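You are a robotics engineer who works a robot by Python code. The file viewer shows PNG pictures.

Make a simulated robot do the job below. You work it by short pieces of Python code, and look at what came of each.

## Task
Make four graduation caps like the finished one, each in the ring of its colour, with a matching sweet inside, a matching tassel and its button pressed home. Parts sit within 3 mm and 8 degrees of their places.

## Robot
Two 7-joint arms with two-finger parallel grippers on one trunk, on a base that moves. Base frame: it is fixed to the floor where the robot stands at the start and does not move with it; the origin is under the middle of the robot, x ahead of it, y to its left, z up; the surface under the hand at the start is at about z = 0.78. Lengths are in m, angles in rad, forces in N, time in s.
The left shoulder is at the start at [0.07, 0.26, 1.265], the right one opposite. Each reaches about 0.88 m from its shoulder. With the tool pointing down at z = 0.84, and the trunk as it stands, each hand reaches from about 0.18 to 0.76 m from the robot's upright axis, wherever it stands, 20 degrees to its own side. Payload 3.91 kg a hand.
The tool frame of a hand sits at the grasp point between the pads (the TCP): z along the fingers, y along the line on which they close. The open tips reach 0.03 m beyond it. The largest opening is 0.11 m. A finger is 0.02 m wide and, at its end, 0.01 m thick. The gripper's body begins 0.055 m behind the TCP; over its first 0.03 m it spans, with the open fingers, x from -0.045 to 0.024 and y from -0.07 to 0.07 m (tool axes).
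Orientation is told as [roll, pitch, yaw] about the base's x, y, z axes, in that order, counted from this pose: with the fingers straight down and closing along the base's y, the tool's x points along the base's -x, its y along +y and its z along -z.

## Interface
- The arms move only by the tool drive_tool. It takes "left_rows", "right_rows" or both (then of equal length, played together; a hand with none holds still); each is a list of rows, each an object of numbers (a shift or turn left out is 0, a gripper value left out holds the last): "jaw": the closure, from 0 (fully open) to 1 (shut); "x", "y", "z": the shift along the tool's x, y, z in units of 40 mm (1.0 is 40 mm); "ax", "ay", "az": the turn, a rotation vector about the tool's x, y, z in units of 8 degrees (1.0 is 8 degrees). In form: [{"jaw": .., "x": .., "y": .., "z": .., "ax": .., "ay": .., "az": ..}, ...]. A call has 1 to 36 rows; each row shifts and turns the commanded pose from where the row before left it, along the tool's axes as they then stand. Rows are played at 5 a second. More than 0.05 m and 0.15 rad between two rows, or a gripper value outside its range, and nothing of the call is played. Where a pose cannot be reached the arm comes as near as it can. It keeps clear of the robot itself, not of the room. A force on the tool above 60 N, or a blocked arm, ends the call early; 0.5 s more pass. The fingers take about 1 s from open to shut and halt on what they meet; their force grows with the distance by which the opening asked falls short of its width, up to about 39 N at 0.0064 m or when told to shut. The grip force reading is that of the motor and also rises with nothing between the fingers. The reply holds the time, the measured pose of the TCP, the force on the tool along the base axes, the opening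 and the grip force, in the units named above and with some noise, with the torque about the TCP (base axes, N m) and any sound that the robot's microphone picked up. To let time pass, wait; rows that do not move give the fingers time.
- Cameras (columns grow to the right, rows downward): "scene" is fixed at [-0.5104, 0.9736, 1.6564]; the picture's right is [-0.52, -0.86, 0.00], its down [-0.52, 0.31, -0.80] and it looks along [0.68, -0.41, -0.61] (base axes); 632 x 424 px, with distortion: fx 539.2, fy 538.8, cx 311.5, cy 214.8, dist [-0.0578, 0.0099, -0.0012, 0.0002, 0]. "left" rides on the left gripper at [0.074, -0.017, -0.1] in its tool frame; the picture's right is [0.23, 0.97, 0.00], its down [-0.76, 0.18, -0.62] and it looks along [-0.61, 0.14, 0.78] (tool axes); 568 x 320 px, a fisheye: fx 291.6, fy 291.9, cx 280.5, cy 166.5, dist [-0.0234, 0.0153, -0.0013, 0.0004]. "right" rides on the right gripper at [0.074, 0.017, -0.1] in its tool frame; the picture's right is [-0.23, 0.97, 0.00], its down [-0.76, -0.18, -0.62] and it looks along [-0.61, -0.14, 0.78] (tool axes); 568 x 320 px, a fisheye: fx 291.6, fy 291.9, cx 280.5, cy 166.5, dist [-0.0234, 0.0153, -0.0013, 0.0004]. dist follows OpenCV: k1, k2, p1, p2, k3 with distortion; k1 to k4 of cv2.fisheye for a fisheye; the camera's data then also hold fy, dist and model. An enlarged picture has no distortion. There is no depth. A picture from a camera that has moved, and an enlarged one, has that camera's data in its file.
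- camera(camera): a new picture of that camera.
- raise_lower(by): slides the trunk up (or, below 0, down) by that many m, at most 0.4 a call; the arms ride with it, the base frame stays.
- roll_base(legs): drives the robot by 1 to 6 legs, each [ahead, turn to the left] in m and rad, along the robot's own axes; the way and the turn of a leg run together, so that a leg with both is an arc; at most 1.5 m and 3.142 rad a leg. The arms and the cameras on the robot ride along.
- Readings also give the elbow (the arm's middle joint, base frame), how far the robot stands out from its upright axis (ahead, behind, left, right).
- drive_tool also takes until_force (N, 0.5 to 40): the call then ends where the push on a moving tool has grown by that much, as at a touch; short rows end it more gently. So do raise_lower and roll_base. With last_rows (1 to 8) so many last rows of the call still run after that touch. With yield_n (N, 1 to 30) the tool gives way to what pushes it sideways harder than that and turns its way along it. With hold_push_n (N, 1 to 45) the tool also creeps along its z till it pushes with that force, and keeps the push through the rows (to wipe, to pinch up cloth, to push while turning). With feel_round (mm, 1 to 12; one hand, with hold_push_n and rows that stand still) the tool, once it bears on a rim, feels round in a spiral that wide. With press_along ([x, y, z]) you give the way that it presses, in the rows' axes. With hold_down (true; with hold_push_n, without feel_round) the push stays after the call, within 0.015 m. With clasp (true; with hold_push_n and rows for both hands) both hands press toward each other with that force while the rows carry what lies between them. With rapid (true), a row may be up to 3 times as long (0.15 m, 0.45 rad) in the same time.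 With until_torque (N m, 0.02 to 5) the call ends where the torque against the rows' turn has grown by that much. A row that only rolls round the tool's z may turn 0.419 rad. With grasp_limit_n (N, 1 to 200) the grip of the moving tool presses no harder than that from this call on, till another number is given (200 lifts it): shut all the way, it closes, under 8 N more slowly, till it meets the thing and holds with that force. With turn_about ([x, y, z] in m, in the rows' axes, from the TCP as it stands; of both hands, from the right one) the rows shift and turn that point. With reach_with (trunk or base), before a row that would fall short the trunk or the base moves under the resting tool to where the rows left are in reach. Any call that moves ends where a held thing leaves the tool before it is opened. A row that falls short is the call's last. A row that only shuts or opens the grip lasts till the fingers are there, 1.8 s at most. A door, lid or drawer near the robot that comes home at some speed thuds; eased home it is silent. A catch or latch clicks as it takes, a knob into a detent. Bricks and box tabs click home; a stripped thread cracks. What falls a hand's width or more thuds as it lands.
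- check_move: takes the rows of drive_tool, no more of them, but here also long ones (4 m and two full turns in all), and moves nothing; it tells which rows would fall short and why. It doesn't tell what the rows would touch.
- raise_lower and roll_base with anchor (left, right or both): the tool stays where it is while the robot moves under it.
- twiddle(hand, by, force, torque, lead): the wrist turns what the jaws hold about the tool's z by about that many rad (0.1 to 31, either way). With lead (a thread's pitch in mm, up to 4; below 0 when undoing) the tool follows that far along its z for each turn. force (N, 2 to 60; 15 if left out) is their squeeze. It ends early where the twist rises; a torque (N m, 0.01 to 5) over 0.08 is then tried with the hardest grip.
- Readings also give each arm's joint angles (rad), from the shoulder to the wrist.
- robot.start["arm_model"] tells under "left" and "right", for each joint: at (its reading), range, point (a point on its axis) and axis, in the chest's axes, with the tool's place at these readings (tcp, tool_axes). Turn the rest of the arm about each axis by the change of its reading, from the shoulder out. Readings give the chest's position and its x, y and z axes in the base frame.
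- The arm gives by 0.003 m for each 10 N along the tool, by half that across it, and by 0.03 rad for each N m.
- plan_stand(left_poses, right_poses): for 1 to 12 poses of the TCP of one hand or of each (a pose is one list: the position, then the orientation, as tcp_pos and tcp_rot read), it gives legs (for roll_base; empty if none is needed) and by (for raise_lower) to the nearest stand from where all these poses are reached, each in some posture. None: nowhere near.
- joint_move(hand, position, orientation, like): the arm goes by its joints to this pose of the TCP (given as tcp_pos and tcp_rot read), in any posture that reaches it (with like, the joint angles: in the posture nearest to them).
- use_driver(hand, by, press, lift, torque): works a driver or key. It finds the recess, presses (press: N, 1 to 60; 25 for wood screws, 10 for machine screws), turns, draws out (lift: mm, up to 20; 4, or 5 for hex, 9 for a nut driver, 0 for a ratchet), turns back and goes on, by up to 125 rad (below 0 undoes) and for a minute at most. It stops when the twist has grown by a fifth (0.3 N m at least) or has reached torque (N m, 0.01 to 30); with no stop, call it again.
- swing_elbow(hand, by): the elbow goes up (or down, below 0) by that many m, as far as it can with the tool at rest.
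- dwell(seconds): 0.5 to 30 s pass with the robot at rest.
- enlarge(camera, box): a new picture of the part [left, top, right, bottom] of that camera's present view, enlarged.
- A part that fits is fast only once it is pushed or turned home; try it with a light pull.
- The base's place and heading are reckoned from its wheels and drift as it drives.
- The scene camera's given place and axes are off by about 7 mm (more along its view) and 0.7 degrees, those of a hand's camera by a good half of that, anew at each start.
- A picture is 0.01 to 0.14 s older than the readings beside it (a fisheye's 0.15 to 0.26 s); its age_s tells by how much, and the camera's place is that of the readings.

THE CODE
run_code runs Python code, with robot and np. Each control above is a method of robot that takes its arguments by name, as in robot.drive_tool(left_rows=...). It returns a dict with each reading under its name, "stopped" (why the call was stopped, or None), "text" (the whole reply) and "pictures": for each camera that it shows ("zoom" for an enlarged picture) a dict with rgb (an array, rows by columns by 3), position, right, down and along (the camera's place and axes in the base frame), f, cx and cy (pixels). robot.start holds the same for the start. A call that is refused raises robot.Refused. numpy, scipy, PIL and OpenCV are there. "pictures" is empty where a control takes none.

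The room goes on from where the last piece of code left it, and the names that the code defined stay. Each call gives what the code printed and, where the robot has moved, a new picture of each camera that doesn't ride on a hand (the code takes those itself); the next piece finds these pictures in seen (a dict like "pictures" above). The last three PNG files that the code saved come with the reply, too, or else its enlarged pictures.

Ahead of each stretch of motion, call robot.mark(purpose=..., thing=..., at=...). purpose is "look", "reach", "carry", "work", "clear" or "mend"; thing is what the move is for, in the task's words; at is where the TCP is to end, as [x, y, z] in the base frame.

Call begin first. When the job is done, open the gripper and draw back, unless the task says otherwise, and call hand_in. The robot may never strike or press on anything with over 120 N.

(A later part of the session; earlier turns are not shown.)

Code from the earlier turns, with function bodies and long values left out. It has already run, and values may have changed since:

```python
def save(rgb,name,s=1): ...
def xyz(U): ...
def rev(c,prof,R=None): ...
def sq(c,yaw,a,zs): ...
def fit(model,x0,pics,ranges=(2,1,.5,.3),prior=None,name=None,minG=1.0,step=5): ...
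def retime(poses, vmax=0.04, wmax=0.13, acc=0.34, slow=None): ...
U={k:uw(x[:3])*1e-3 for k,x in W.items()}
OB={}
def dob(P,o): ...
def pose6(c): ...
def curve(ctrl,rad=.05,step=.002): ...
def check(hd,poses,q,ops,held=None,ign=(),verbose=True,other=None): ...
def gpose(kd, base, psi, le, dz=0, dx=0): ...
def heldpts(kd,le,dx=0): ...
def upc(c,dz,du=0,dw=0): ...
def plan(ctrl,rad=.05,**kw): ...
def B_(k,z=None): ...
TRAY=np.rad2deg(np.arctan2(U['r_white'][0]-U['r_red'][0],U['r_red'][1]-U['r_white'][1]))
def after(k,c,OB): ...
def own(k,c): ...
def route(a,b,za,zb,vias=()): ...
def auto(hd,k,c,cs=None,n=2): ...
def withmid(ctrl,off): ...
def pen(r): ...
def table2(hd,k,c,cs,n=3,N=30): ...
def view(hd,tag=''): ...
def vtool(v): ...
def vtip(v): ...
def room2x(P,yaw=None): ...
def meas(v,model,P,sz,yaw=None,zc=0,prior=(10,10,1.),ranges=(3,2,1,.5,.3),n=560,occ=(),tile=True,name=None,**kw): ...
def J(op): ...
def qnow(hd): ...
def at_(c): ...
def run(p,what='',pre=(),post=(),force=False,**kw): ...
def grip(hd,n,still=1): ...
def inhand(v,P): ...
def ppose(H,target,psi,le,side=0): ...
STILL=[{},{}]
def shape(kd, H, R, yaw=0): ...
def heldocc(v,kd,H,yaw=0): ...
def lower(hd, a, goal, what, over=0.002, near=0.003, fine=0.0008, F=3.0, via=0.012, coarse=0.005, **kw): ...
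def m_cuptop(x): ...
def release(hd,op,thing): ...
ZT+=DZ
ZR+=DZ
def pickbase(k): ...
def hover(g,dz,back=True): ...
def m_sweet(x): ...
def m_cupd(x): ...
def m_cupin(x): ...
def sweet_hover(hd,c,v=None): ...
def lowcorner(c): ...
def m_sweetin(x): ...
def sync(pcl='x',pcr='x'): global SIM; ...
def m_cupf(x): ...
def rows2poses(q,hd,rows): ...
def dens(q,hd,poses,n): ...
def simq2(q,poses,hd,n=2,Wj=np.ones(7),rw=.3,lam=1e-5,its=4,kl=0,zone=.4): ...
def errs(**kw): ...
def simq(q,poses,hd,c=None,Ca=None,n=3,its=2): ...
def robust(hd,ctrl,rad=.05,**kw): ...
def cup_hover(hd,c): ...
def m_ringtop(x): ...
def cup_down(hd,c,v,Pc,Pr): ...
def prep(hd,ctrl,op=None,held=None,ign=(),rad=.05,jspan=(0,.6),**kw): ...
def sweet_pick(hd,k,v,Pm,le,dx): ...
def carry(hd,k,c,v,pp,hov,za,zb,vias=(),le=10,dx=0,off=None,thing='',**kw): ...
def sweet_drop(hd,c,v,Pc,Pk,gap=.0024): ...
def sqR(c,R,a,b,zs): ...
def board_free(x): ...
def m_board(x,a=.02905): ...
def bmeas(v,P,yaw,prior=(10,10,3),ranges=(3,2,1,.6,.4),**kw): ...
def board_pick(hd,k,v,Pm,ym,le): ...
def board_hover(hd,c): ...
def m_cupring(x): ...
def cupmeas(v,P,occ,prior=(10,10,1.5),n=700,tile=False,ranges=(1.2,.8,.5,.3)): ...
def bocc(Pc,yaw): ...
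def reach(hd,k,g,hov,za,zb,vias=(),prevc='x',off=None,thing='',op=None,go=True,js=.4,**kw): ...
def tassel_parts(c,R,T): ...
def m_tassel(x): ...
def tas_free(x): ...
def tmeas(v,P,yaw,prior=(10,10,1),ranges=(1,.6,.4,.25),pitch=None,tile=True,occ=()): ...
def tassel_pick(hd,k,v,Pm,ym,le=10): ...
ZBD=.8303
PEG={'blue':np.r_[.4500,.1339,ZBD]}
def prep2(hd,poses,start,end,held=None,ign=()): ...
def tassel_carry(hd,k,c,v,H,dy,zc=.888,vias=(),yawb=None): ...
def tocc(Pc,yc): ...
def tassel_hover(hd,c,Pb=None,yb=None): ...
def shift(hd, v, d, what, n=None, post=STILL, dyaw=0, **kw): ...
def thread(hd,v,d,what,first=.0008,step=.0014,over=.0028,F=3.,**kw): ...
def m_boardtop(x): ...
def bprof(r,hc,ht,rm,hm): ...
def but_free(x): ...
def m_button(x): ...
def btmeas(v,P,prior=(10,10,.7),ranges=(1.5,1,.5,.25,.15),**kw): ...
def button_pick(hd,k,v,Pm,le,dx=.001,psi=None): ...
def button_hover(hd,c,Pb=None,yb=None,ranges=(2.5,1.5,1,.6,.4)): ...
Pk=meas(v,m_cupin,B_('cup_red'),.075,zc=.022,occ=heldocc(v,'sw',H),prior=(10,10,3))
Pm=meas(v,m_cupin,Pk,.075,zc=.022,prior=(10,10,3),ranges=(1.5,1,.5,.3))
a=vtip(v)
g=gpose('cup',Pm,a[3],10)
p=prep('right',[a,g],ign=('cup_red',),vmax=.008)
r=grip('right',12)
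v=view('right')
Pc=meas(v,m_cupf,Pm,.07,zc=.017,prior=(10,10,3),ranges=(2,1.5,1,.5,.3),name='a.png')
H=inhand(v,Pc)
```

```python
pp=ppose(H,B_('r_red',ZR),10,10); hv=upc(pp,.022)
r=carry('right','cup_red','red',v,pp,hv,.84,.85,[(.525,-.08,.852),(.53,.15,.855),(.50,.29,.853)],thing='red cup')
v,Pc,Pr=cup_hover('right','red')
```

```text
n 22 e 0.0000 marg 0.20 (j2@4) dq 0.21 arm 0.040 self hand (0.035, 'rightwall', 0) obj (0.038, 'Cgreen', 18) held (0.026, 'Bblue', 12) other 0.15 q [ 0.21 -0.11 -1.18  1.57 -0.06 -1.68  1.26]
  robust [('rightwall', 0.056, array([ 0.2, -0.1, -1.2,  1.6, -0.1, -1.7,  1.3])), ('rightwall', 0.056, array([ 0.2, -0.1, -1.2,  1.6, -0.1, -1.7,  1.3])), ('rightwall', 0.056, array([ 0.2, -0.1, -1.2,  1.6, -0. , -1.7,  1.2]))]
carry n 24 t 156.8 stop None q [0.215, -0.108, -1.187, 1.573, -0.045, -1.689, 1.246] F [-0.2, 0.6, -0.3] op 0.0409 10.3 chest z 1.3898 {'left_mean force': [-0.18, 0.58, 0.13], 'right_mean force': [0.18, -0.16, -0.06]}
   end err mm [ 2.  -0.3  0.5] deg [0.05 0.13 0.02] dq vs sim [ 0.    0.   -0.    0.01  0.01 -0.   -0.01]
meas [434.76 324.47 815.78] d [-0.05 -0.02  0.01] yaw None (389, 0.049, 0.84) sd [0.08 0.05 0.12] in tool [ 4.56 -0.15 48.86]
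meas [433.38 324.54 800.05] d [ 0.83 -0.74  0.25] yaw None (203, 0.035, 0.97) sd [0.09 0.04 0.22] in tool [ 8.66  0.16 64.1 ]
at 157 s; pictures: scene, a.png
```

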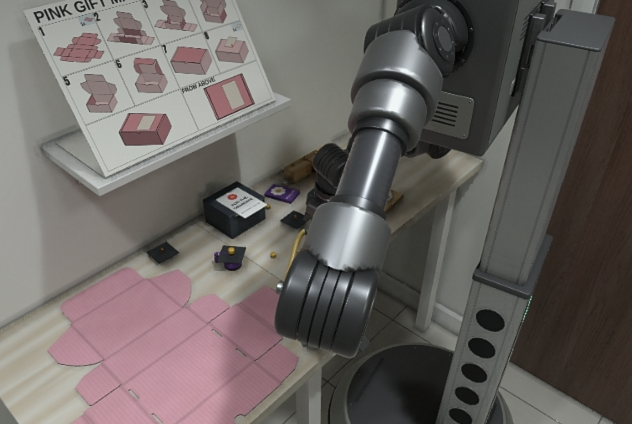

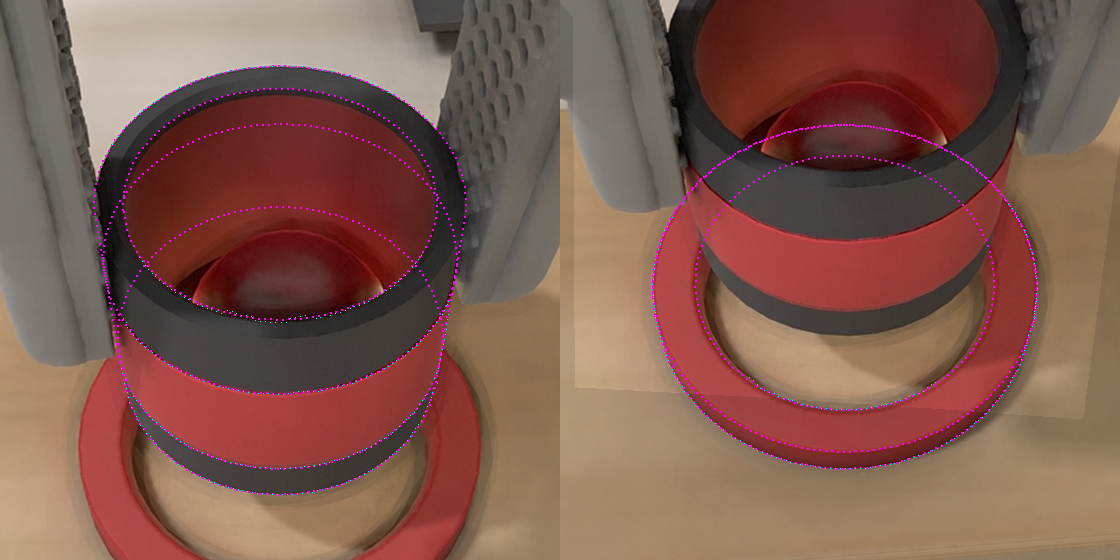

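```python
d=cup_down('right','red',v,Pc,Pr)
```

```text
set down n 12 t 159.5 stop stopped in row 11 (right hand): the force on the tool changed by as much as was asked; the commanded pose now lies on the row's line, as far along as the tool got q [0.215, -0.106, -1.203, 1.508, -0.04, -1.623, 1.255] F [0.6, -1.0, 0.1] op 0.0409 10.2 chest z 1.3898 {'stopped in row 11 (right hand)': "the force on the tool changed by as much as was asked; the commanded pose now lies on the row's line, as far along as the tool got"}
   moved [ -1.4   1.2 -20.8] wanted [ -1.4   0.1 -21.3]
meas [433.53 325.56 801.18] d [-0.44 -0.6  -0.37] yaw None (116, 0.068, 0.86) sd [0.23 0.07 0.47] in tool [ 4.17 -0.67 43.61]
cup-ring [ 0.44  0.6  -5.23]
at 159 s; pictures: scene, b.png
```

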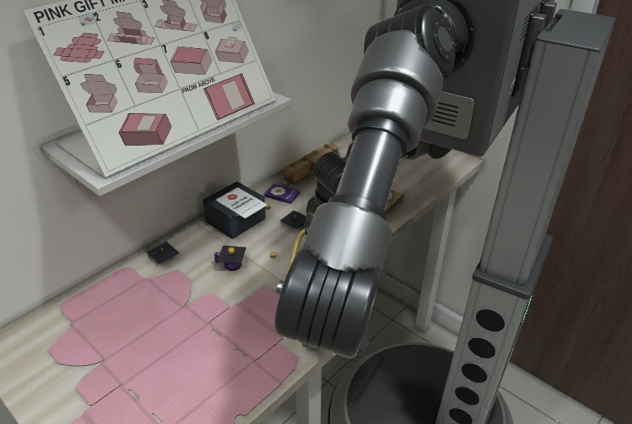

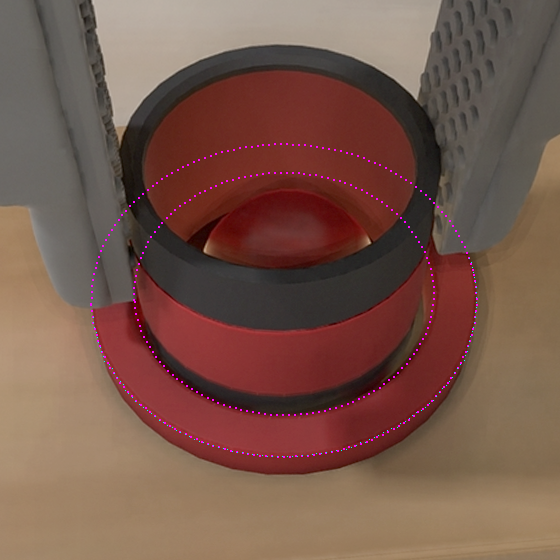

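```python
r=release('right',.072,'red cup'); after('cup_red','red',OB)
v=view('right'); CUP={}
CUP['red']=cupmeas(v,Pr-[0,0,.0056],[],tile=True); save(fit.ims[0],'b.png')
g=gpose('bd',pickbase('bd2'),4.9,12); hov=hover(g,.03)
r=reach('right','bd2',g,hov,.85,.835,prevc='x',thing='board for the red cap',op=.076)
v=view('right'); Pm,ym=bmeas(v,B_('bd2',ZT+.0097),4.9,name='a.png')
```

```text
open n 1 t 160.2 stop None q [0.215, -0.106, -1.201, 1.508, -0.04, -1.623, 1.253] F [1.0, 0.1, 1.1] op 0.0721 0.1 chest z 1.3898 {'left_mean force': [0.01, -0.09, 0.29], 'right_mean force': [-0.07, -0.2, 0.28]}
cup [433.34 325.12 795.85] ring off [-0.96 -0.34] (595, 0.058, 0.9) [0.08 0.04 0.1  0.08 0.06]
  n 8 e 0.0000 marg 0.29 (j2@0) dq 0.07 arm 0.038 shelf hand (0.036, 'card', 6) obj (0.015, 'Cred', 0) held  other 0.15 q [ 0.27 -0.05 -0.89  1.45 -0.08 -1.54  1.06]
  robust [('shelf', 0.038, array([ 0.3, -0. , -0.9,  1.5, -0.1, -1.5,  1.1])), ('shelf', 0.038, array([ 0.3, -0. , -0.9,  1.5, -0.1, -1.5,  1.1])), ('shelf', 0.038, array([ 0.3, -0. , -0.9,  1.5, -0. , -1.5,  1. ]))]
  n 4 e 0.0000 marg 0.35 (j2@3) dq 0.04 arm 0.054 shelf hand (0.026, 'card', 3) obj (0.051, 'note', 2) held  other 0.27 q [ 0.28 -0.05 -0.9   1.34 -0.07 -1.44  1.07]
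reach n 10 t 162.4 stop None q [0.264, -0.045, -0.894, 1.456, -0.059, -1.539, 1.056] F [-0.1, 0.1, 0.4] op 0.0762 0.0 chest z 1.3898 {'left_mean force': [-0.02, 0.17, 0.02], 'right_mean force': [0.33, 0.09, -0.26]}
   end err mm [-0.4  0.6 -1.4] deg [-0.17  0.14  0.19] dq vs sim [-0.    0.   -0.01  0.    0.02  0.   -0.01]
meas [569.45 269.56 789.09] d [-0.36  0.6   1.59] yaw 4.14 (247, 0.026, 0.94) sd [0.13 0.04 0.12 0.09] in tool [ 1.97  0.01 52.  ]
at 162 s; pictures: scene, b.png, a.png
```

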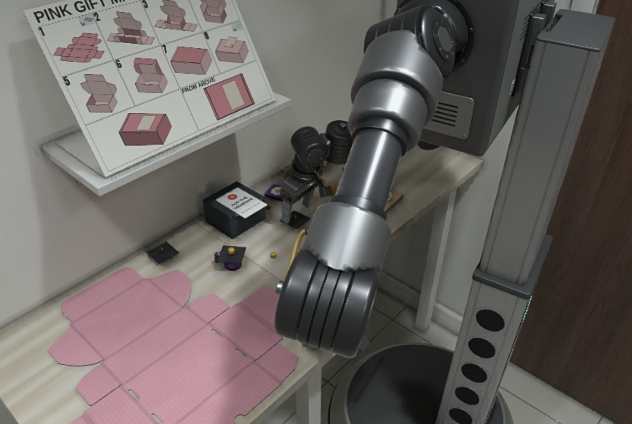

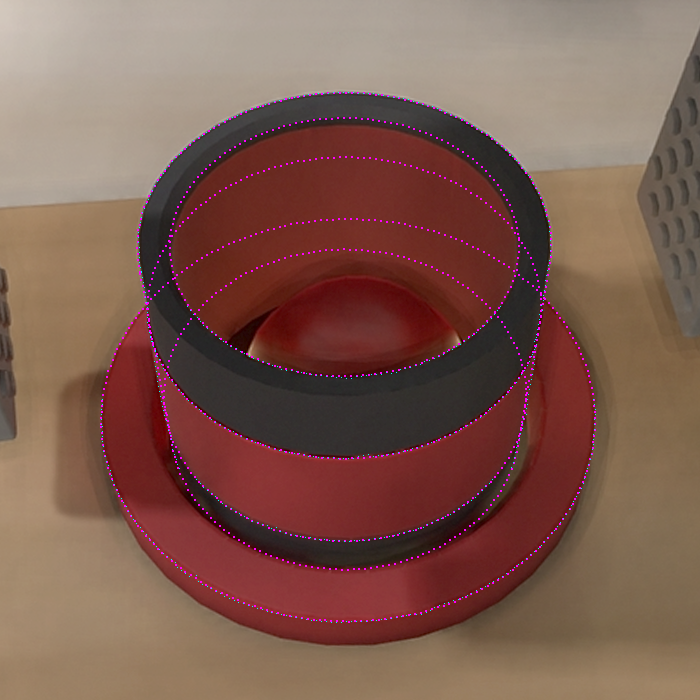

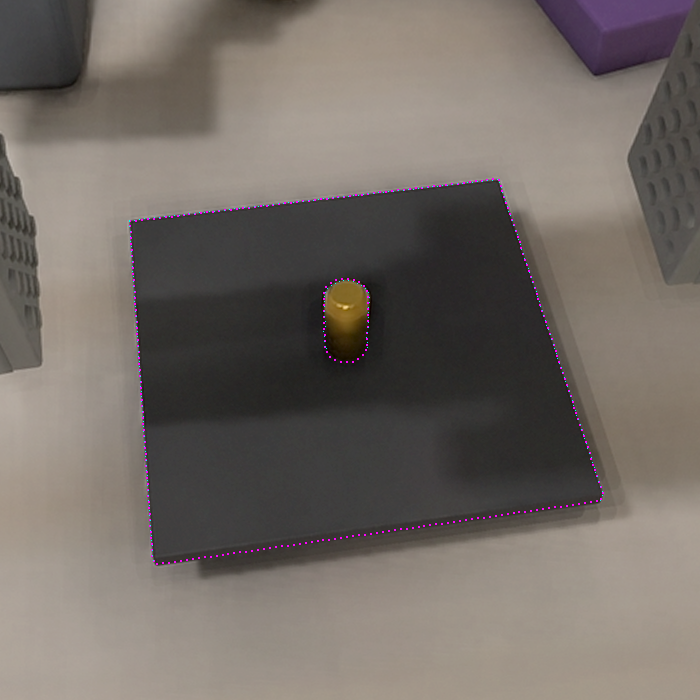

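```python
v,H=board_pick('right','bd2',v,Pm,ym,12); print(H*1e3)
```

```text
n 4 e 0.0000 marg 0.35 (j2@3) dq 0.04 arm 0.055 self hand (0.027, 'card', 3) obj (0.052, 'note', 2) held  other 0.27 q [ 0.28 -0.06 -0.91  1.34 -0.05 -1.45  1.07]
down n 4 t 163.4 stop None q [0.274, -0.056, -0.904, 1.351, -0.047, -1.459, 1.063] F [0.3, -0.4, 0.2] op 0.0762 0.1 chest z 1.3898 {}
   end err mm [-0.8 -0.9  0.8] deg [ 0.05 -0.28 -0.19] dq vs sim [-0.   -0.    0.    0.01  0.   -0.01 -0.01]
grip n 2 t 165.4 stop None q [0.276, -0.056, -0.904, 1.349, -0.045, -1.459, 1.061] F [-0.5, -0.4, 0.3] op 0.0571 11.1 chest z 1.3898 {'left_mean force': [-0.37, 0.11, -0.05], 'right_mean force': [-0.02, 0.1, 0.0]}
meas [568.68 268.13 789.37] d [-0.53 -0.15 -0.2 ] yaw 4.34 (172, 0.011, 0.98) sd [0.17 0.05 0.14 0.09] in tool [ 0.36 -0.11 24.89]
wanted [-0.2079  0.     24.8089] yaw in hand 0.17282048200876776
[ 0.3638 -0.1092 24.892 ]
at 165 s; pictures: scene, b.png
```

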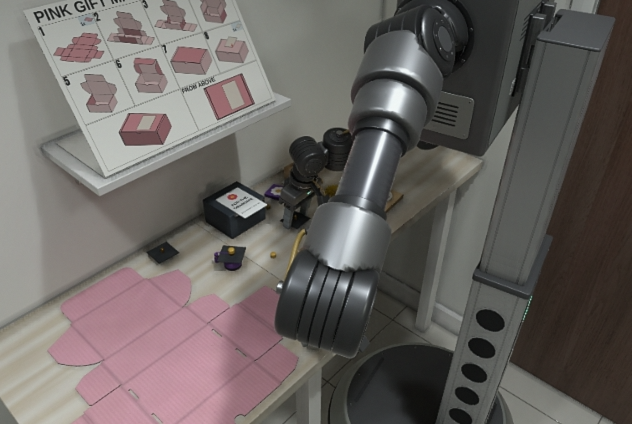

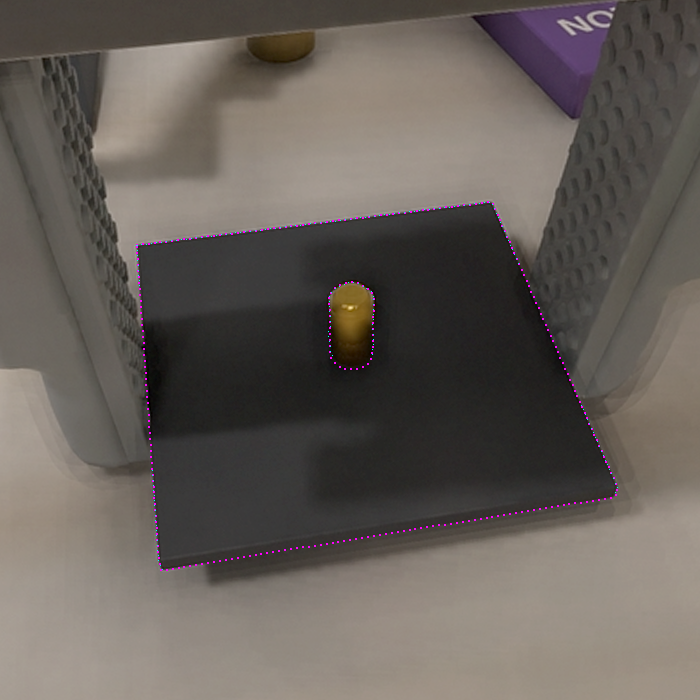

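```python
pp=ppose(H,CUP['red']+[0,0,.0362],TRAY,12); hv=upc(pp,.024)
r=carry('right','bd2','red',v,pp,hv,.835,hv[2]+.004,le=12,thing='board onto the red cup')
v,Pc,Pk=board_hover('right','red'); print((Pc-Pk)*1e3)
```

```text
n 8 e 0.0000 marg 0.27 (j6@6) dq 0.09 arm 0.040 shelf hand (0.035, 'card', 0) obj (0.035, 'Cgreen', 5) held (0.029, 'Cgreen', 4) other 0.15 q [ 0.25 -0.1  -1.26  1.61  0.03 -1.74  1.33]
  robust [('shelf', 0.04, array([ 0.3, -0.1, -1.3,  1.6,  0. , -1.7,  1.3])), ('shelf', 0.04, array([ 0.2, -0.1, -1.2,  1.6, -0. , -1.7,  1.4])), ('shelf', 0.04, array([ 0.3, -0.1, -1.3,  1.6,  0.1, -1.7,  1.3]))]
carry n 10 t 167.5 stop None q [0.258, -0.105, -1.272, 1.607, 0.044, -1.744, 1.328] F [-0.4, 0.6, -0.4] op 0.057 11.3 chest z 1.3898 {'left_mean force': [-0.09, -0.24, -0.42], 'right_mean force': [0.15, 0.5, -0.09]}
   end err mm [-0.9 -0.  -0.3] deg [ 0.1   0.15 -0.17] dq vs sim [ 0.01 -0.   -0.01  0.    0.02 -0.01 -0.  ]
meas [433.03 324.33 855.11] d [ 0.34  0.03 -0.1 ] yaw 5.22 (171, 0.014, 0.94) sd [0.17 0.05 0.14 0.1 ] in tool [ 0.05 -0.11 25.05]
meas [433.2  323.82 794.13] d [ 0.65 -1.47  0.13] yaw None (252, 0.035, 0.92) sd [0.24 0.06 0.47] in tool [12.75 -0.42 84.7 ]
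[-0.1693  0.5115 60.9867]
at 168 s; pictures: scene, a.png
```

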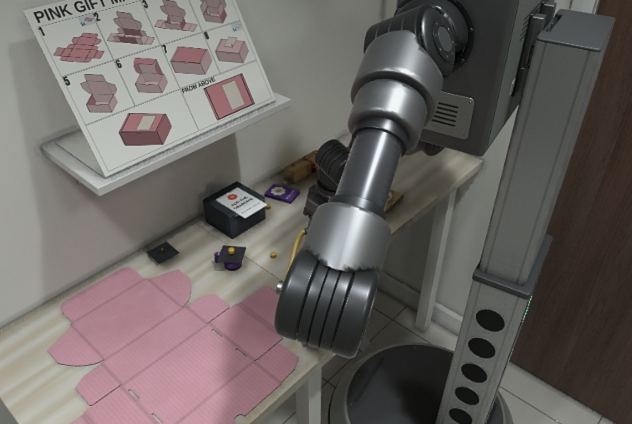

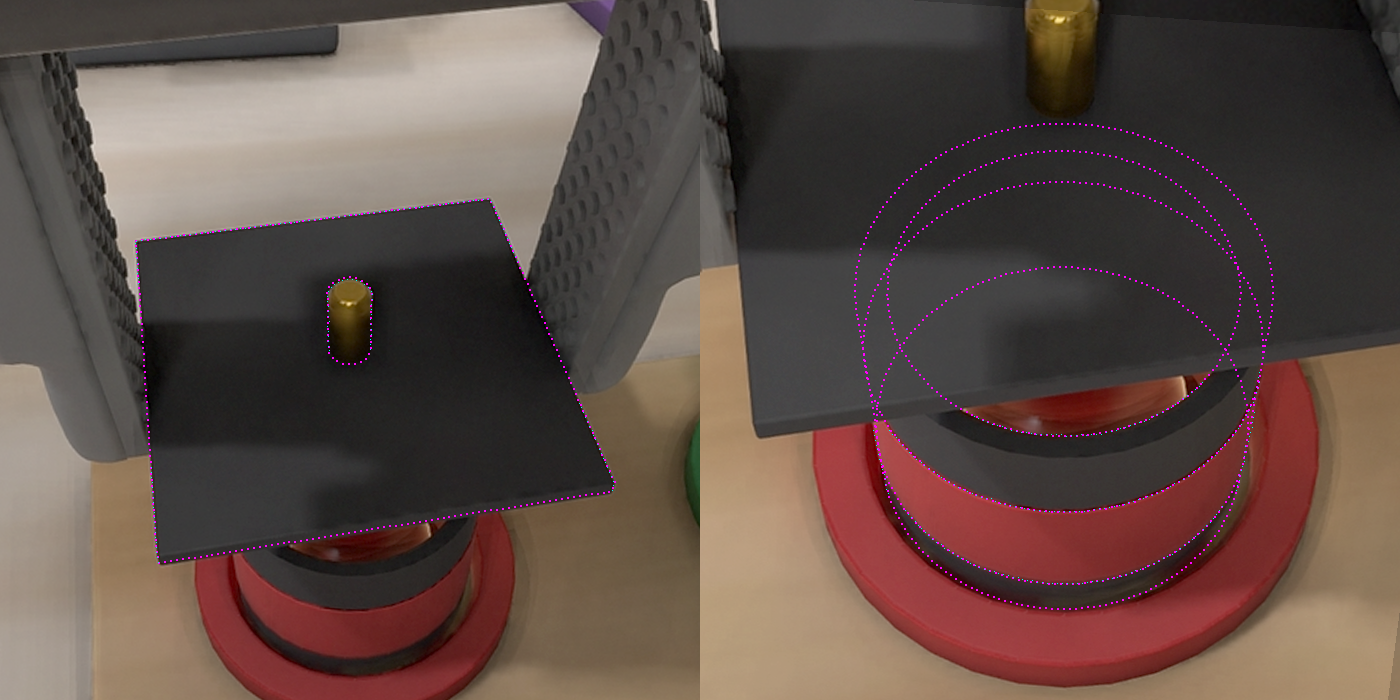

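```python
def board_down(hd,v,Pc,Pk,le=None):
    a=vtip(v); le=a[4] if le is None else le
    Pk=cupmeas(v,Pk,[xyz(sq(Pc,a[3],.0295,(0,-.002))),xyz(rev(Pc,[(.018,0),(.018,-.0097)]))]); save(fit.ims[0],'b.png')
    H_=inhand(v,Pc); goal=ppose(H_,Pk+[0,0,.0362],TRAY,le,a[5]); print('go',((goal-a)*[1e3,1e3,1e3,1,1,1]).round(2))
    r=lower(hd,a,goal,'board down',over=.003,near=.0095,fine=.00125,via=.013)
    v=view(hd); t,R=vtool(v); Pb,yb=bmeas(v,t+R@H_,vtip(v)[3],ranges=(1.5,1,.6,.4),name='a.png'); print('board top - cup base',((Pb-Pk)*1e3).round(2)); return v,Pb,yb
v,Pb,yb=board_down('right',v,Pc,Pk)
```

```text
cup [433.22 323.81 794.1 ] ring off [-0.97 -0.29] (396, 0.042, 0.94) [0.16 0.05 0.32 0.07 0.07]
go [  0.19  -0.52 -24.82  -0.08   0.     0.  ]
board down n 14 t 170.8 stop stopped in row 14 (right hand): the force on the tool changed by as much as was asked; the commanded pose now lies on the row's line, as far along as the tool got q [0.251, -0.099, -1.283, 1.538, 0.047, -1.667, 1.333] F [-0.6, 0.1, 1.1] op 0.057 11.5 chest z 1.3898 {'stopped in row 14 (right hand)': "the force on the tool changed by as much as was asked; the commanded pose now lies on the row's line, as far along as the tool got"}
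   moved [  0.4  -0.4 -24.5] wanted [  0.2  -0.5 -24.8]
meas [433.46 324.15 830.48] d [-0.09 -0.04  0.06] yaw 5.23 (171, 0.023, 0.93) sd [0.16 0.05 0.14 0.1 ] in tool [ 0.13 -0.14 24.97]
board top - cup base [ 0.24  0.34 36.39]
at 171 s; pictures: scene, b.png, a.png
```

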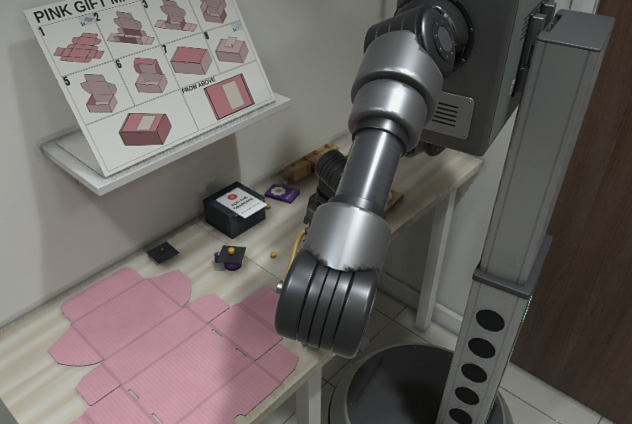

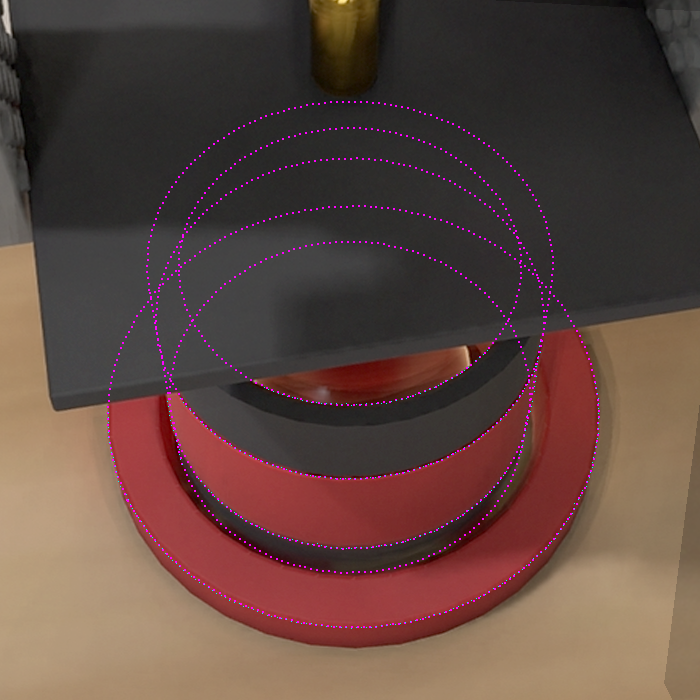

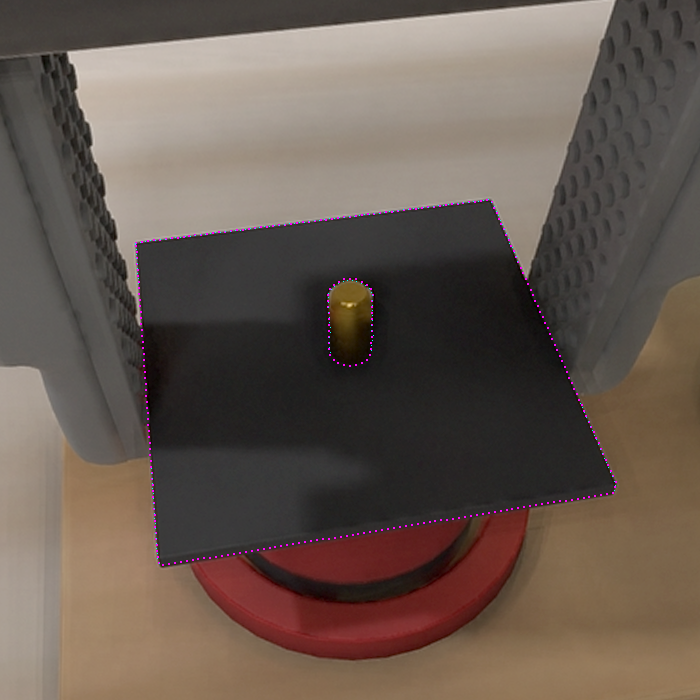

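```python
r=release('right',.072,'board'); after('bd2','red',OB)
v=view('right'); PEG['red'],yb=bmeas(v,Pb,yb,ranges=(1.5,1,.6,.4),name='b.png')
print(U['ts_red'],pickbase('ts_red'))
g=gpose('ts',pickbase('ts_red'),0,10,dx=.004); hov=hover(g,.02)
r=reach('right','ts_red',g,hov,.858,.856,prevc='x',thing='red tassel')
v=view('right'); Pm,ym=tmeas(v,pickbase('ts_red'),0,ranges=(3,2,1,.6,.4,.25)); save(fit.ims[0],'a.png',.8)
```

```text
open n 1 t 171.4 stop None q [0.251, -0.099, -1.285, 1.538, 0.047, -1.667, 1.333] F [0.6, -0.2, -0.2] op 0.0725 0.0 chest z 1.3898 {'left_mean force': [-0.02, 0.0, -0.19], 'right_mean force': [0.11, 0.09, 0.37]}
meas [433.4  324.25 830.55] d [-0.06  0.11  0.07] yaw 5.29 (237, 0.015, 0.99) sd [0.13 0.04 0.1  0.09] in tool [ 0.07 -0.23 24.7 ]
[0.7277 0.0647 0.8167] [0.7277 0.0647 0.818 ]
  n 15 e 0.0000 marg 0.25 (j6@2) dq 0.11 arm 0.040 shelf hand (0.025, 'backwall', 14) obj (0.007, 'Bred', 0) held  other 0.15 q [ 0.29  0.01 -0.16  1.45 -0.1  -1.57  0.44]
  robust [('shelf', 0.04, array([ 0.3,  0. , -0.2,  1.5, -0.1, -1.6,  0.4])), ('shelf', 0.04, array([ 0.3,  0. , -0.1,  1.5, -0.2, -1.6,  0.5])), ('shelf', 0.04, array([ 0.3,  0. , -0.2,  1.5, -0. , -1.6,  0.4]))]
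  n 3 e 0.0000 marg 0.42 (j2@0) dq 0.03 arm 0.039 backwall hand (0.023, 'backwall', 1) obj (0.021, 'ts_white', 1) held  other 0.37 q [ 0.3   0.02 -0.17  1.38 -0.09 -1.51  0.45]
reach n 17 t 175.4 stop None q [0.29, 0.01, -0.162, 1.459, -0.073, -1.58, 0.417] F [-0.5, -0.5, 0.2] op 0.0329 0.0 chest z 1.3898 {'left_mean force': [-0.2, 0.01, -0.24], 'right_mean force': [0.12, -0.45, -0.4]}
   end err mm [ 0.1 -0.9 -0.3] deg [ 0.05 -0.1  -0.  ] dq vs sim [-0.   -0.   -0.    0.01  0.03 -0.01 -0.02]
tassel [726.11  63.92 817.48] yaw -0.11 [] (312, 0.012, 0.98) [0.23 0.04 0.35 0.1 ] in tool [ 7.87  0.21 51.86] yaw in hand -0.23
at 175 s; pictures: scene, b.png, a.png
```

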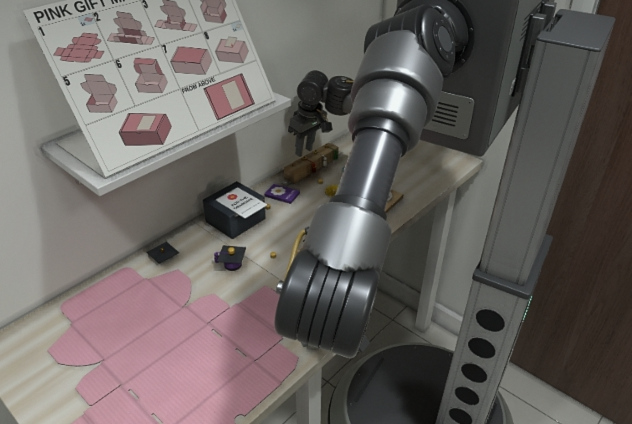

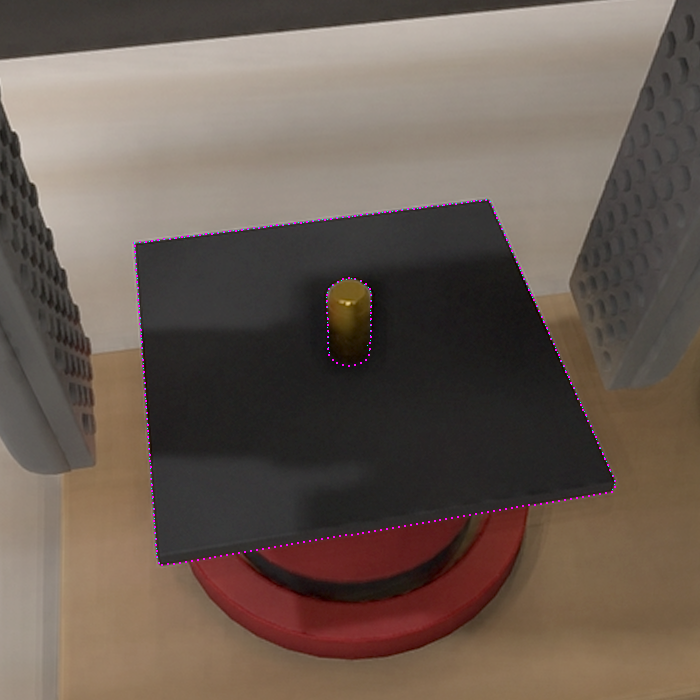

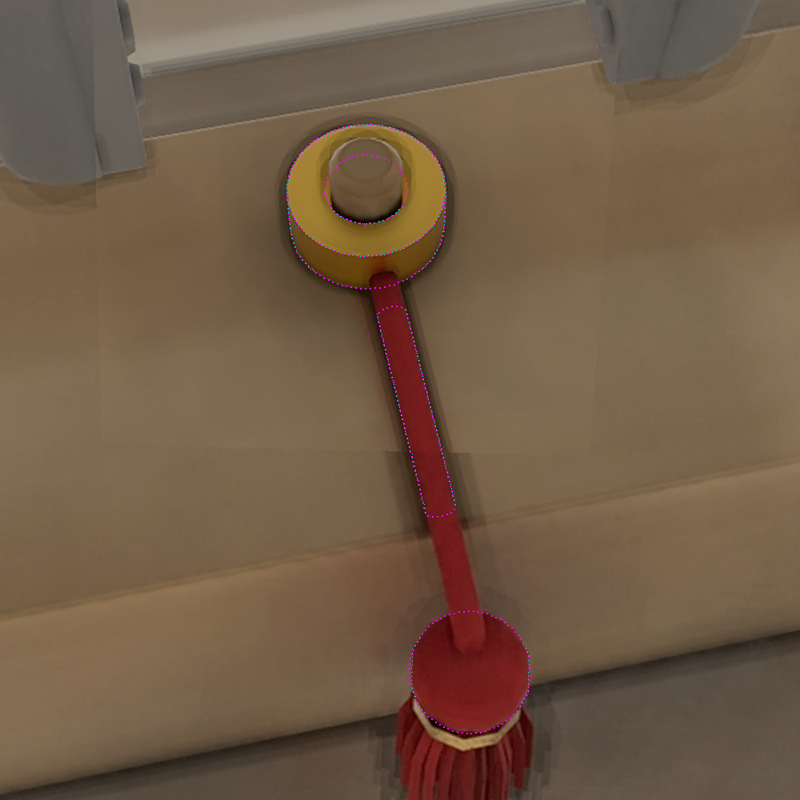

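```python
v,H,dy=tassel_pick('right','ts_red',v,Pm,ym); print(H*1e3,dy)
```

```text
n 5 e 0.0000 marg 0.41 (j2@0) dq 0.02 arm 0.040 backwall hand (0.024, 'backwall', 0) obj (0.019, 'ts_white', 1) held  other 0.37 q [ 0.29  0.02 -0.17  1.39 -0.07 -1.51  0.42]
down n 6 t 177.6 stop stopped in row 6 (right hand): the force on the tool changed by as much as was asked; the commanded pose now lies on the row's line, as far along as the tool got q [0.284, 0.016, -0.178, 1.403, -0.065, -1.515, 0.426] F [0.1, -1.7, -0.1] op 0.0286 0.5 chest z 1.3898 {'stopped in row 6 (right hand)': "the force on the tool changed by as much as was asked; the commanded pose now lies on the row's line, as far along as the tool got"}
   end err mm [-1.   1.   1.6] deg [-0.03  0.18  0.11] dq vs sim [-0.01 -0.   -0.    0.01  0.   -0.01  0.  ]
grip n 2 t 179.2 stop None q [0.288, 0.016, -0.18, 1.401, -0.065, -1.515, 0.426] F [-0.3, -0.2, 0.8] op 0.0123 14.1 chest z 1.3898 {'left_mean force': [-0.04, -0.07, 0.17], 'right_mean force': [-0.17, -0.05, 0.26]}
wanted [ 4.547  -0.     32.4847]
tassel [726.07  64.36 818.44] yaw 0.53 [] (228, 0.014, 0.96) [0.36 0.06 0.45 0.15] in tool [ 3.75 -0.18 32.79] yaw in hand 0.59
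low corner above stand 1.6543669518306325
[ 3.7489 -0.1839 32.7895] 0.5870402443113619
at 179 s; pictures: scene, a.png
```

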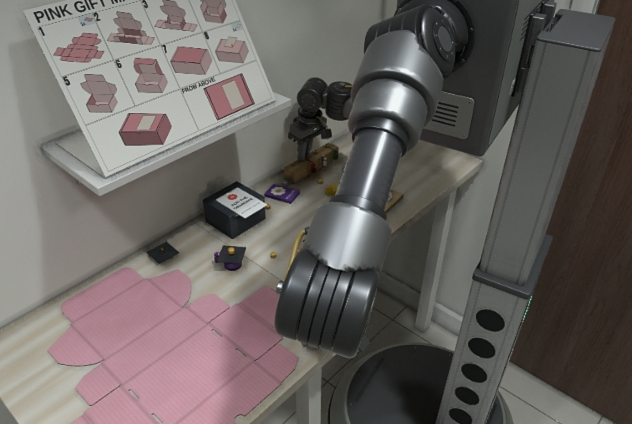

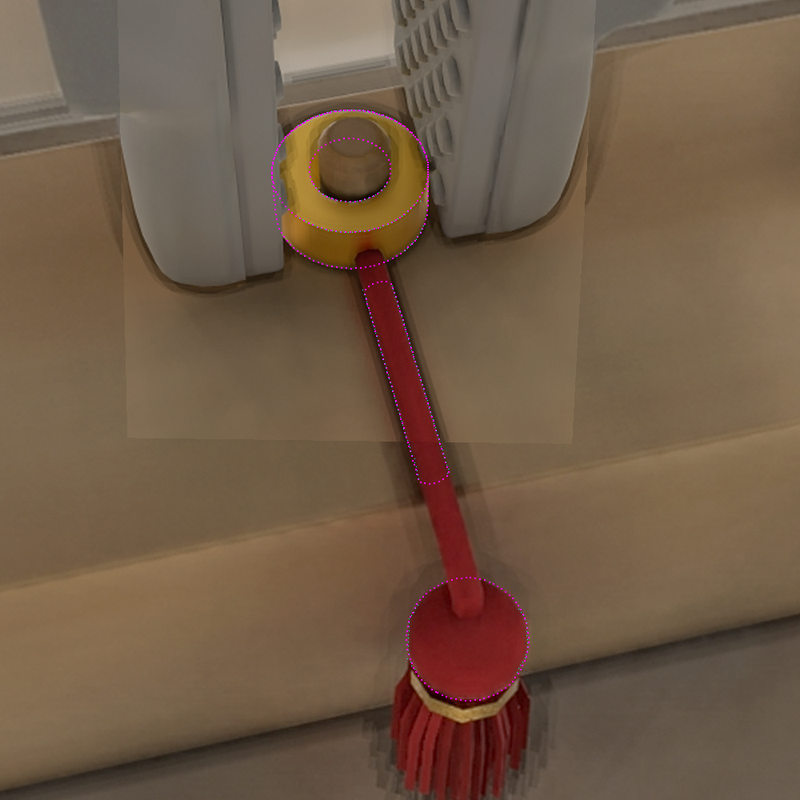

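```python
r=tassel_carry('right','ts_red','red',v,H,dy,yawb=yb)
v,Pc,yc,Pk,yk=tassel_hover('right','red',yb=yb)
```

```text
n 17 e 0.0000 marg 0.15 (j6@13) dq 0.10 arm 0.030 shelf hand (0.026, 'backwall', 0) obj (0.023, 'Bred', 16) held (0.007, 'Bred', 15) other 0.16 q [ 0.23 -0.12 -1.21  1.61  0.02 -1.76  1.3 ]
NOT OK right hand would fall short: row 15 (row 15: the arm would meet the robot's body; short by 0.007 m and 0.0 rad; another posture of the arm reaches the last pose; with reach_with the robot looks for a place from which the rows are in reach)
  robust [('shelf', 0.03, array([ 0.2, -0.1, -1.2,  1.6,  0. , -1.8,  1.3])), ('shelf', 0.03, array([ 0.2, -0.1, -1.2,  1.6, -0. , -1.8,  1.3])), ('shelf', 0.03, array([ 0.2, -0.1, -1.2,  1.6,  0.1, -1.8,  1.3]))]
Traceback (most recent call last):
  File "code130", line 1, in <module>
    r=tassel_carry('right','ts_red','red',v,H,dy,yawb=yb)
  File "code101", line 15, in tassel_carry
    return run(p,'carry',post=STILL)
  File "code65", line 17, in run
    assert p['ok'] or force
           ^^^^^^^^^^^^^^^^
AssertionError
at 179 s; pictures: scene
```

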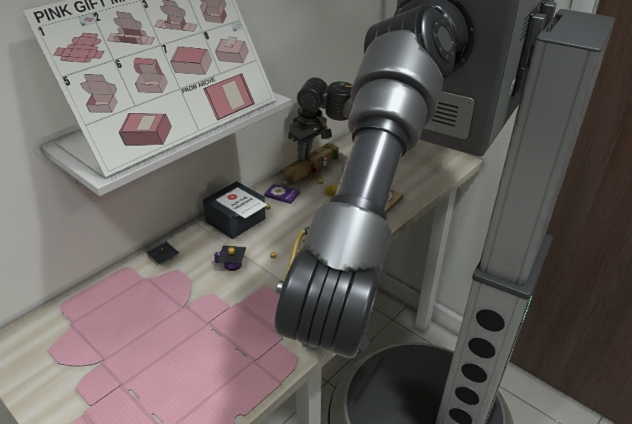

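```python
def tplan(hd,k,c,v,H,dy,zc=.888,vias=(),yawb=None,zb=None,off=None,du=-.003):
    a=vtip(v); yawb=TRAY if yawb is None else yawb
    pp=ppose(H,PEG.get(c,B_('r_'+c,ZBD)),yawb-dy,a[4]); hov=upc(pp,.021,du=du)
    rt=route(upc(a,.034,du=-.004),hov,a[2]+.04,zb or zc,vias)[1:]
    if off is not None: rt=withmid(rt,off)
    ctrl=[a,upc(a,.034)]+rt
    D=curve(ctrl,[0,.012]+[.04]*(len(ctrl)-4)+[.012,0]); slow=np.where((D[:,2]<a[2]+.013)&(np.arange(len(D))<len(D)/2),.25,1)
    p=prep2(hd,retime([pose6(c_) for c_ in D],slow=slow,vmax=.035),a,hov,heldpts('ts',a[4],.004),(k,'stand','P'+c)); p['ctrl']=ctrl; p['pp']=pp
    return p
for vias,zb in (([],.88),([(.50,.26,.875)],.862),([(.52,.19,.875),(.44,.26,.868)],.860),([(.50,.20,.878),(.435,.25,.866)],.858)):
    print(vias,zb); p=tplan('right','ts_red','red',v,H,dy,vias=vias,zb=zb,yawb=yb); print(p['ok'])
for off in ((15,0,0),(-15,0,0),(0,6,0),(0,-6,0),(0,0,6),(0,0,-6)):
    print(off); p=tplan('right','ts_red','red',v,H,dy,yawb=yb,off=off); print(p['ok'])
```

```text
[] 0.88
  n 17 e 0.0000 marg 0.18 (j6@14) dq 0.10 arm 0.032 shelf hand (0.026, 'backwall', 0) obj (0.023, 'Bred', 16) held (0.007, 'Bred', 15) other 0.16 q [ 0.23 -0.12 -1.21  1.61  0.03 -1.76  1.29]
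True
[(0.5, 0.26, 0.875)] 0.862
  n 16 e 0.0000 marg 0.20 (j6@11) dq 0.10 arm 0.034 shelf hand (0.026, 'backwall', 0) obj (0.023, 'Bred', 15) held (-0.002, 'Bred', 13) other 0.16 q [ 0.23 -0.12 -1.21  1.61  0.03 -1.76  1.29]
NOT OK every row is in reach
False
[(0.52, 0.19, 0.875), (0.44, 0.26, 0.868)] 0.86
  n 17 e 0.0000 marg 0.18 (j6@12) dq 0.10 arm 0.038 self hand (0.026, 'backwall', 0) obj (0.023, 'Bred', 16) held (0.004, 'Cgreen', 12) other 0.16 q [ 0.22 -0.12 -1.19  1.61 -0.05 -1.76  1.34]
True
[(0.5, 0.2, 0.878), (0.435, 0.25, 0.866)] 0.858
  n 17 e 0.0000 marg 0.17 (j6@11) dq 0.11 arm 0.038 self hand (0.026, 'backwall', 0) obj (0.023, 'Bred', 16) held (0.007, 'Bred', 15) other 0.16 q [ 0.22 -0.12 -1.18  1.61 -0.06 -1.76  1.35]
True
(15, 0, 0)
  n 17 e 0.0000 marg 0.16 (j6@13) dq 0.13 arm 0.036 shelf hand (0.026, 'backwall', 0) obj (0.023, 'Bred', 16) held (0.007, 'Bred', 15) other 0.16 q [ 0.23 -0.12 -1.2   1.61 -0.   -1.76  1.31]
NOT OK right hand would fall short: row 15 (row 15: the arm would meet the robot's body; short by 0.007 m and 0.0 rad; another posture of the arm reaches the last pose; with reach_with the robot looks for a place from which the rows are in reach)
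False
(-15, 0, 0)
  n 17 e 0.0000 marg 0.15 (j6@13) dq 0.12 arm 0.023 shelf hand (0.023, 'shelf', 9) obj (0.023, 'Bred', 16) held (0.007, 'Bred', 15) other 0.16 q [ 0.23 -0.12 -1.22  1.61  0.03 -1.76  1.29]
NOT OK right hand would fall short: row 15 (row 15: the arm would meet the robot's body; short by 0.007 m and 0.017 rad; another posture of the arm reaches the last pose; with reach_with the robot looks for a place from which the rows are in reach)
False
(0, 6, 0)
  n 17 e 0.0000 marg 0.16 (j6@13) dq 0.13 arm 0.037 self hand (0.026, 'backwall', 0) obj (0.023, 'Bred', 16) held (0.007, 'Bred', 15) other 0.16 q [ 0.23 -0.12 -1.22  1.61  0.04 -1.76  1.28]
NOT OK right hand would fall short: row 15 (row 15: the arm would meet the robot's body; short by 0.006 m and 0.0 rad; another posture of the arm reaches the last pose; with reach_with the robot looks for a place from which the rows are in reach)
False
(0, -6, 0)
  n 17 e 0.0000 marg 0.15 (j6@13) dq 0.11 arm 0.019 shelf hand (0.019, 'shelf', 9) obj (0.023, 'Bred', 16) held (0.007, 'Bred', 15) other 0.16 q [ 0.23 -0.12 -1.2   1.61  0.   -1.76  1.31]
NOT OK right hand would fall short: row 15 (row 15: the arm would meet the robot's body; short by 0.01 m and 0.0 rad; another posture of the arm reaches the last pose; with reach_with the robot looks for a place from which the rows are in reach)
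False
(0, 0, 6)
  n 17 e 0.0000 marg 0.17 (j6@14) dq 0.12 arm 0.036 self hand (0.026, 'backwall', 0) obj (0.023, 'Bred', 16) held (0.007, 'Bred', 15) other 0.16 q [ 0.23 -0.12 -1.21  1.61  0.01 -1.76  1.3 ]
NOT OK right hand would fall short: row 15 (row 15: the arm would meet the robot's body; short by 0.006 m and 0.0 rad; another posture of the arm reaches the last pose; with reach_with the robot looks for a place from which the rows are in reach)
False
(0, 0, -6)
  n 17 e 0.0000 marg 0.14 (j6@11) dq 0.11 arm 0.017 shelf hand (0.017, 'shelf', 9) obj (0.023, 'Bred', 16) held (0.007, 'Bred', 15) other 0.16 q [ 0.23 -0.12 -1.21  1.61  0.03 -1.76  1.29]
NOT OK right hand would fall short: row 15 (row 15: the arm would meet the robot's body; short by 0.008 m and 0.0 rad; another posture of the arm reaches the last pose; with reach_with the robot looks for a place from which the rows are in reach)
False
at 179 s; pictures: scene
```

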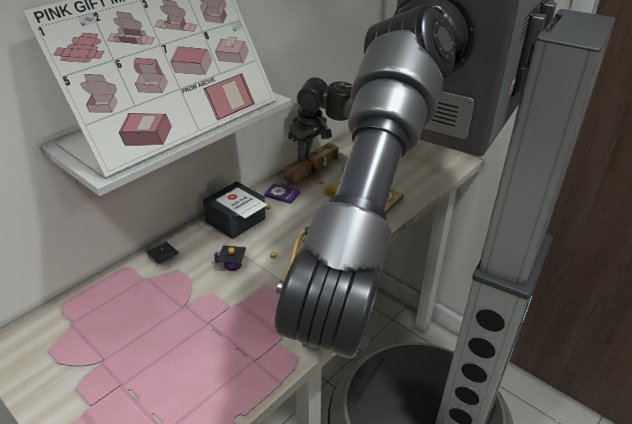

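```python
def fine_held(p,held,ign,k=5):
    D=curve(p['ctrl'],[0,.012]+[.04]*(len(p['ctrl'])-4)+[.012,0]); out={}
    for c_ in D[::2]:
        t,R=pose6(c_); P=held@R.T+t
        for k_,o in OB.items():
            if k_ in ign: continue
            d=float(dob(P,o).min())
            if d<.015 and d<out.get(k_,(9,))[0]: out[k_]=(round(d,4),c_[:3].round(3))
    return out
for vias,zb in (([],.878),([(.49,.262,.88)],.874),([(.50,.20,.878),(.435,.25,.866)],.858),([(.50,.215,.88),(.44,.27,.872)],.864)):
    print(vias,zb); p=tplan('right','ts_red','red',v,H,dy,vias=vias,zb=zb,yawb=yb); print(p['ok'],fine_held(p,heldpts('ts',10,.004),('ts_red','stand')))
    p2=tplan('right','ts_red','red',v,H,dy,vias=[(a_,b_,c_+.005) for a_,b_,c_ in vias],zb=zb+.005,yawb=yb); print('+5mm',p2['ok'])
```

```text
[] 0.878
  n 17 e 0.0000 marg 0.18 (j6@14) dq 0.10 arm 0.033 shelf hand (0.026, 'backwall', 0) obj (0.023, 'Bred', 16) held (0.007, 'Bred', 15) other 0.16 q [ 0.23 -0.12 -1.21  1.61  0.03 -1.76  1.29]
True {'Cgreen': (0.013, array([0.511, 0.255, 0.874])), 'Bred': (0.0068, array([0.434, 0.325, 0.866])), 'Cred': (0.0122, array([0.46 , 0.301, 0.877])), 'Pred': (0.0113, array([0.434, 0.325, 0.857]))}
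  n 17 e 0.0000 marg 0.17 (j6@13) dq 0.10 arm 0.031 shelf hand (0.026, 'backwall', 0) obj (0.023, 'Bred', 16) held (0.007, 'Bred', 15) other 0.16 q [ 0.23 -0.12 -1.21  1.61  0.02 -1.76  1.29]
+5mm True
[(0.49, 0.262, 0.88)] 0.874
  n 16 e 0.0000 marg 0.18 (j6@11) dq 0.10 arm 0.037 shelf hand (0.026, 'backwall', 0) obj (0.023, 'Bred', 15) held (0.007, 'Bred', 13) other 0.16 q [ 0.23 -0.12 -1.21  1.61  0.01 -1.76  1.3 ]
True {'Cgreen': (0.013, array([0.509, 0.247, 0.878])), 'Bred': (0.0061, array([0.434, 0.324, 0.869])), 'Cred': (0.0125, array([0.447, 0.31 , 0.875])), 'Pred': (0.0115, array([0.434, 0.325, 0.857]))}
  n 17 e 0.0000 marg 0.16 (j6@12) dq 0.10 arm 0.036 shelf hand (0.026, 'backwall', 0) obj (0.023, 'Bred', 16) held (0.007, 'Bred', 15) other 0.16 q [ 0.23 -0.12 -1.2   1.61  0.   -1.76  1.31]
+5mm True
[(0.5, 0.2, 0.878), (0.435, 0.25, 0.866)] 0.858
  n 17 e 0.0000 marg 0.17 (j6@11) dq 0.11 arm 0.038 self hand (0.026, 'backwall', 0) obj (0.023, 'Bred', 16) held (0.007, 'Bred', 15) other 0.16 q [ 0.22 -0.12 -1.18  1.61 -0.06 -1.76  1.35]
True {'Cgreen': (0.0044, array([0.456, 0.235, 0.87 ])), 'Bred': (0.0068, array([0.434, 0.325, 0.856])), 'Pred': (0.0099, array([0.434, 0.325, 0.856])), 'Cred': (0.0147, array([0.434, 0.325, 0.856]))}
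  n 17 e 0.0000 marg 0.16 (j6@11) dq 0.11 arm 0.038 self hand (0.026, 'backwall', 0) obj (0.023, 'Bred', 16) held (0.007, 'Bred', 15) other 0.16 q [ 0.22 -0.12 -1.18  1.61 -0.07 -1.76  1.35]
+5mm True
[(0.5, 0.215, 0.88), (0.44, 0.27, 0.872)] 0.864
  n 17 e 0.0000 marg 0.17 (j6@12) dq 0.10 arm 0.038 self hand (0.026, 'backwall', 0) obj (0.023, 'Bred', 16) held (0.006, 'Bred', 14) other 0.16 q [ 0.22 -0.12 -1.19  1.61 -0.04 -1.76  1.33]
True {'Cgreen': (0.0097, array([0.464, 0.248, 0.875])), 'Bred': (0.006, array([0.437, 0.297, 0.868])), 'Cred': (0.0147, array([0.434, 0.322, 0.862])), 'Pred': (0.0114, array([0.434, 0.325, 0.857]))}
  n 17 e 0.0000 marg 0.15 (j6@12) dq 0.10 arm 0.038 self hand (0.026, 'backwall', 0) obj (0.023, 'Bred', 16) held (0.007, 'Bred', 14) other 0.16 q [ 0.22 -0.12 -1.19  1.61 -0.05 -1.76  1.34]
+5mm True
at 179 s; pictures: scene
```

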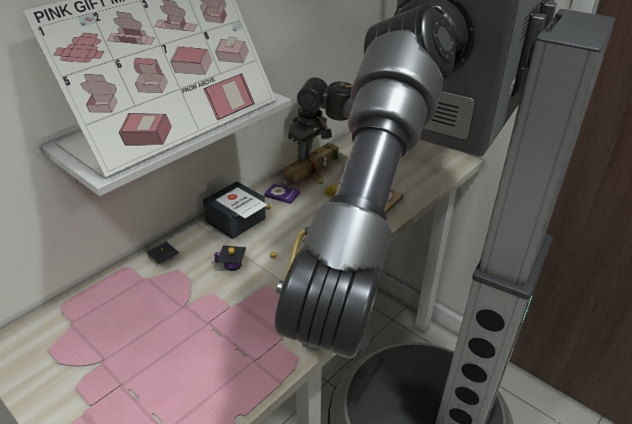

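```python
p=tplan('right','ts_red','red',v,H,dy,zb=.8795,yawb=yb)
robot.mark(purpose='carry',thing='red tassel onto the peg of the red cap',at=at_(p['pp']))
r=run(p,'carry',post=STILL)
v,Pc,yc,Pk,yk=tassel_hover('right','red',yb=yb)
```

```text
n 17 e 0.0000 marg 0.18 (j6@14) dq 0.10 arm 0.032 shelf hand (0.026, 'backwall', 0) obj (0.023, 'Bred', 16) held (0.007, 'Bred', 15) other 0.16 q [ 0.23 -0.12 -1.21  1.61  0.03 -1.76  1.29]
carry n 19 t 183.1 stop None q [0.237, -0.115, -1.227, 1.614, 0.045, -1.759, 1.29] F [-1.0, -0.5, 1.0] op 0.0123 14.1 chest z 1.3898 {'left_mean force': [-0.16, 0.33, 0.07], 'right_mean force': [-0.17, 0.31, -0.04]}
   end err mm [ 0.2  2.  -0.6] deg [-0.05  0.26 -0.02] dq vs sim [ 0.01  0.   -0.01  0.    0.02 -0.   -0.  ]
tassel [430.83 324.96 850.46] yaw 5.21 [-0.46] (237, 0.023, 0.94) [0.24 0.07 0.27 0.18 0.64] in tool [ 3.72 -0.18 32.78] yaw in hand 0.59
meas [433.18 325.7  830.02] d [-0.22  1.44 -0.53] yaw 5.29 (152, 0.012, 1.0) sd [0.15 0.06 0.13 0.1 ] in tool [ 5.02  0.39 53.31]
ring - peg base [-2.35 -0.73 20.43] yaw -0.09
at 183 s; pictures: scene, a.png
```

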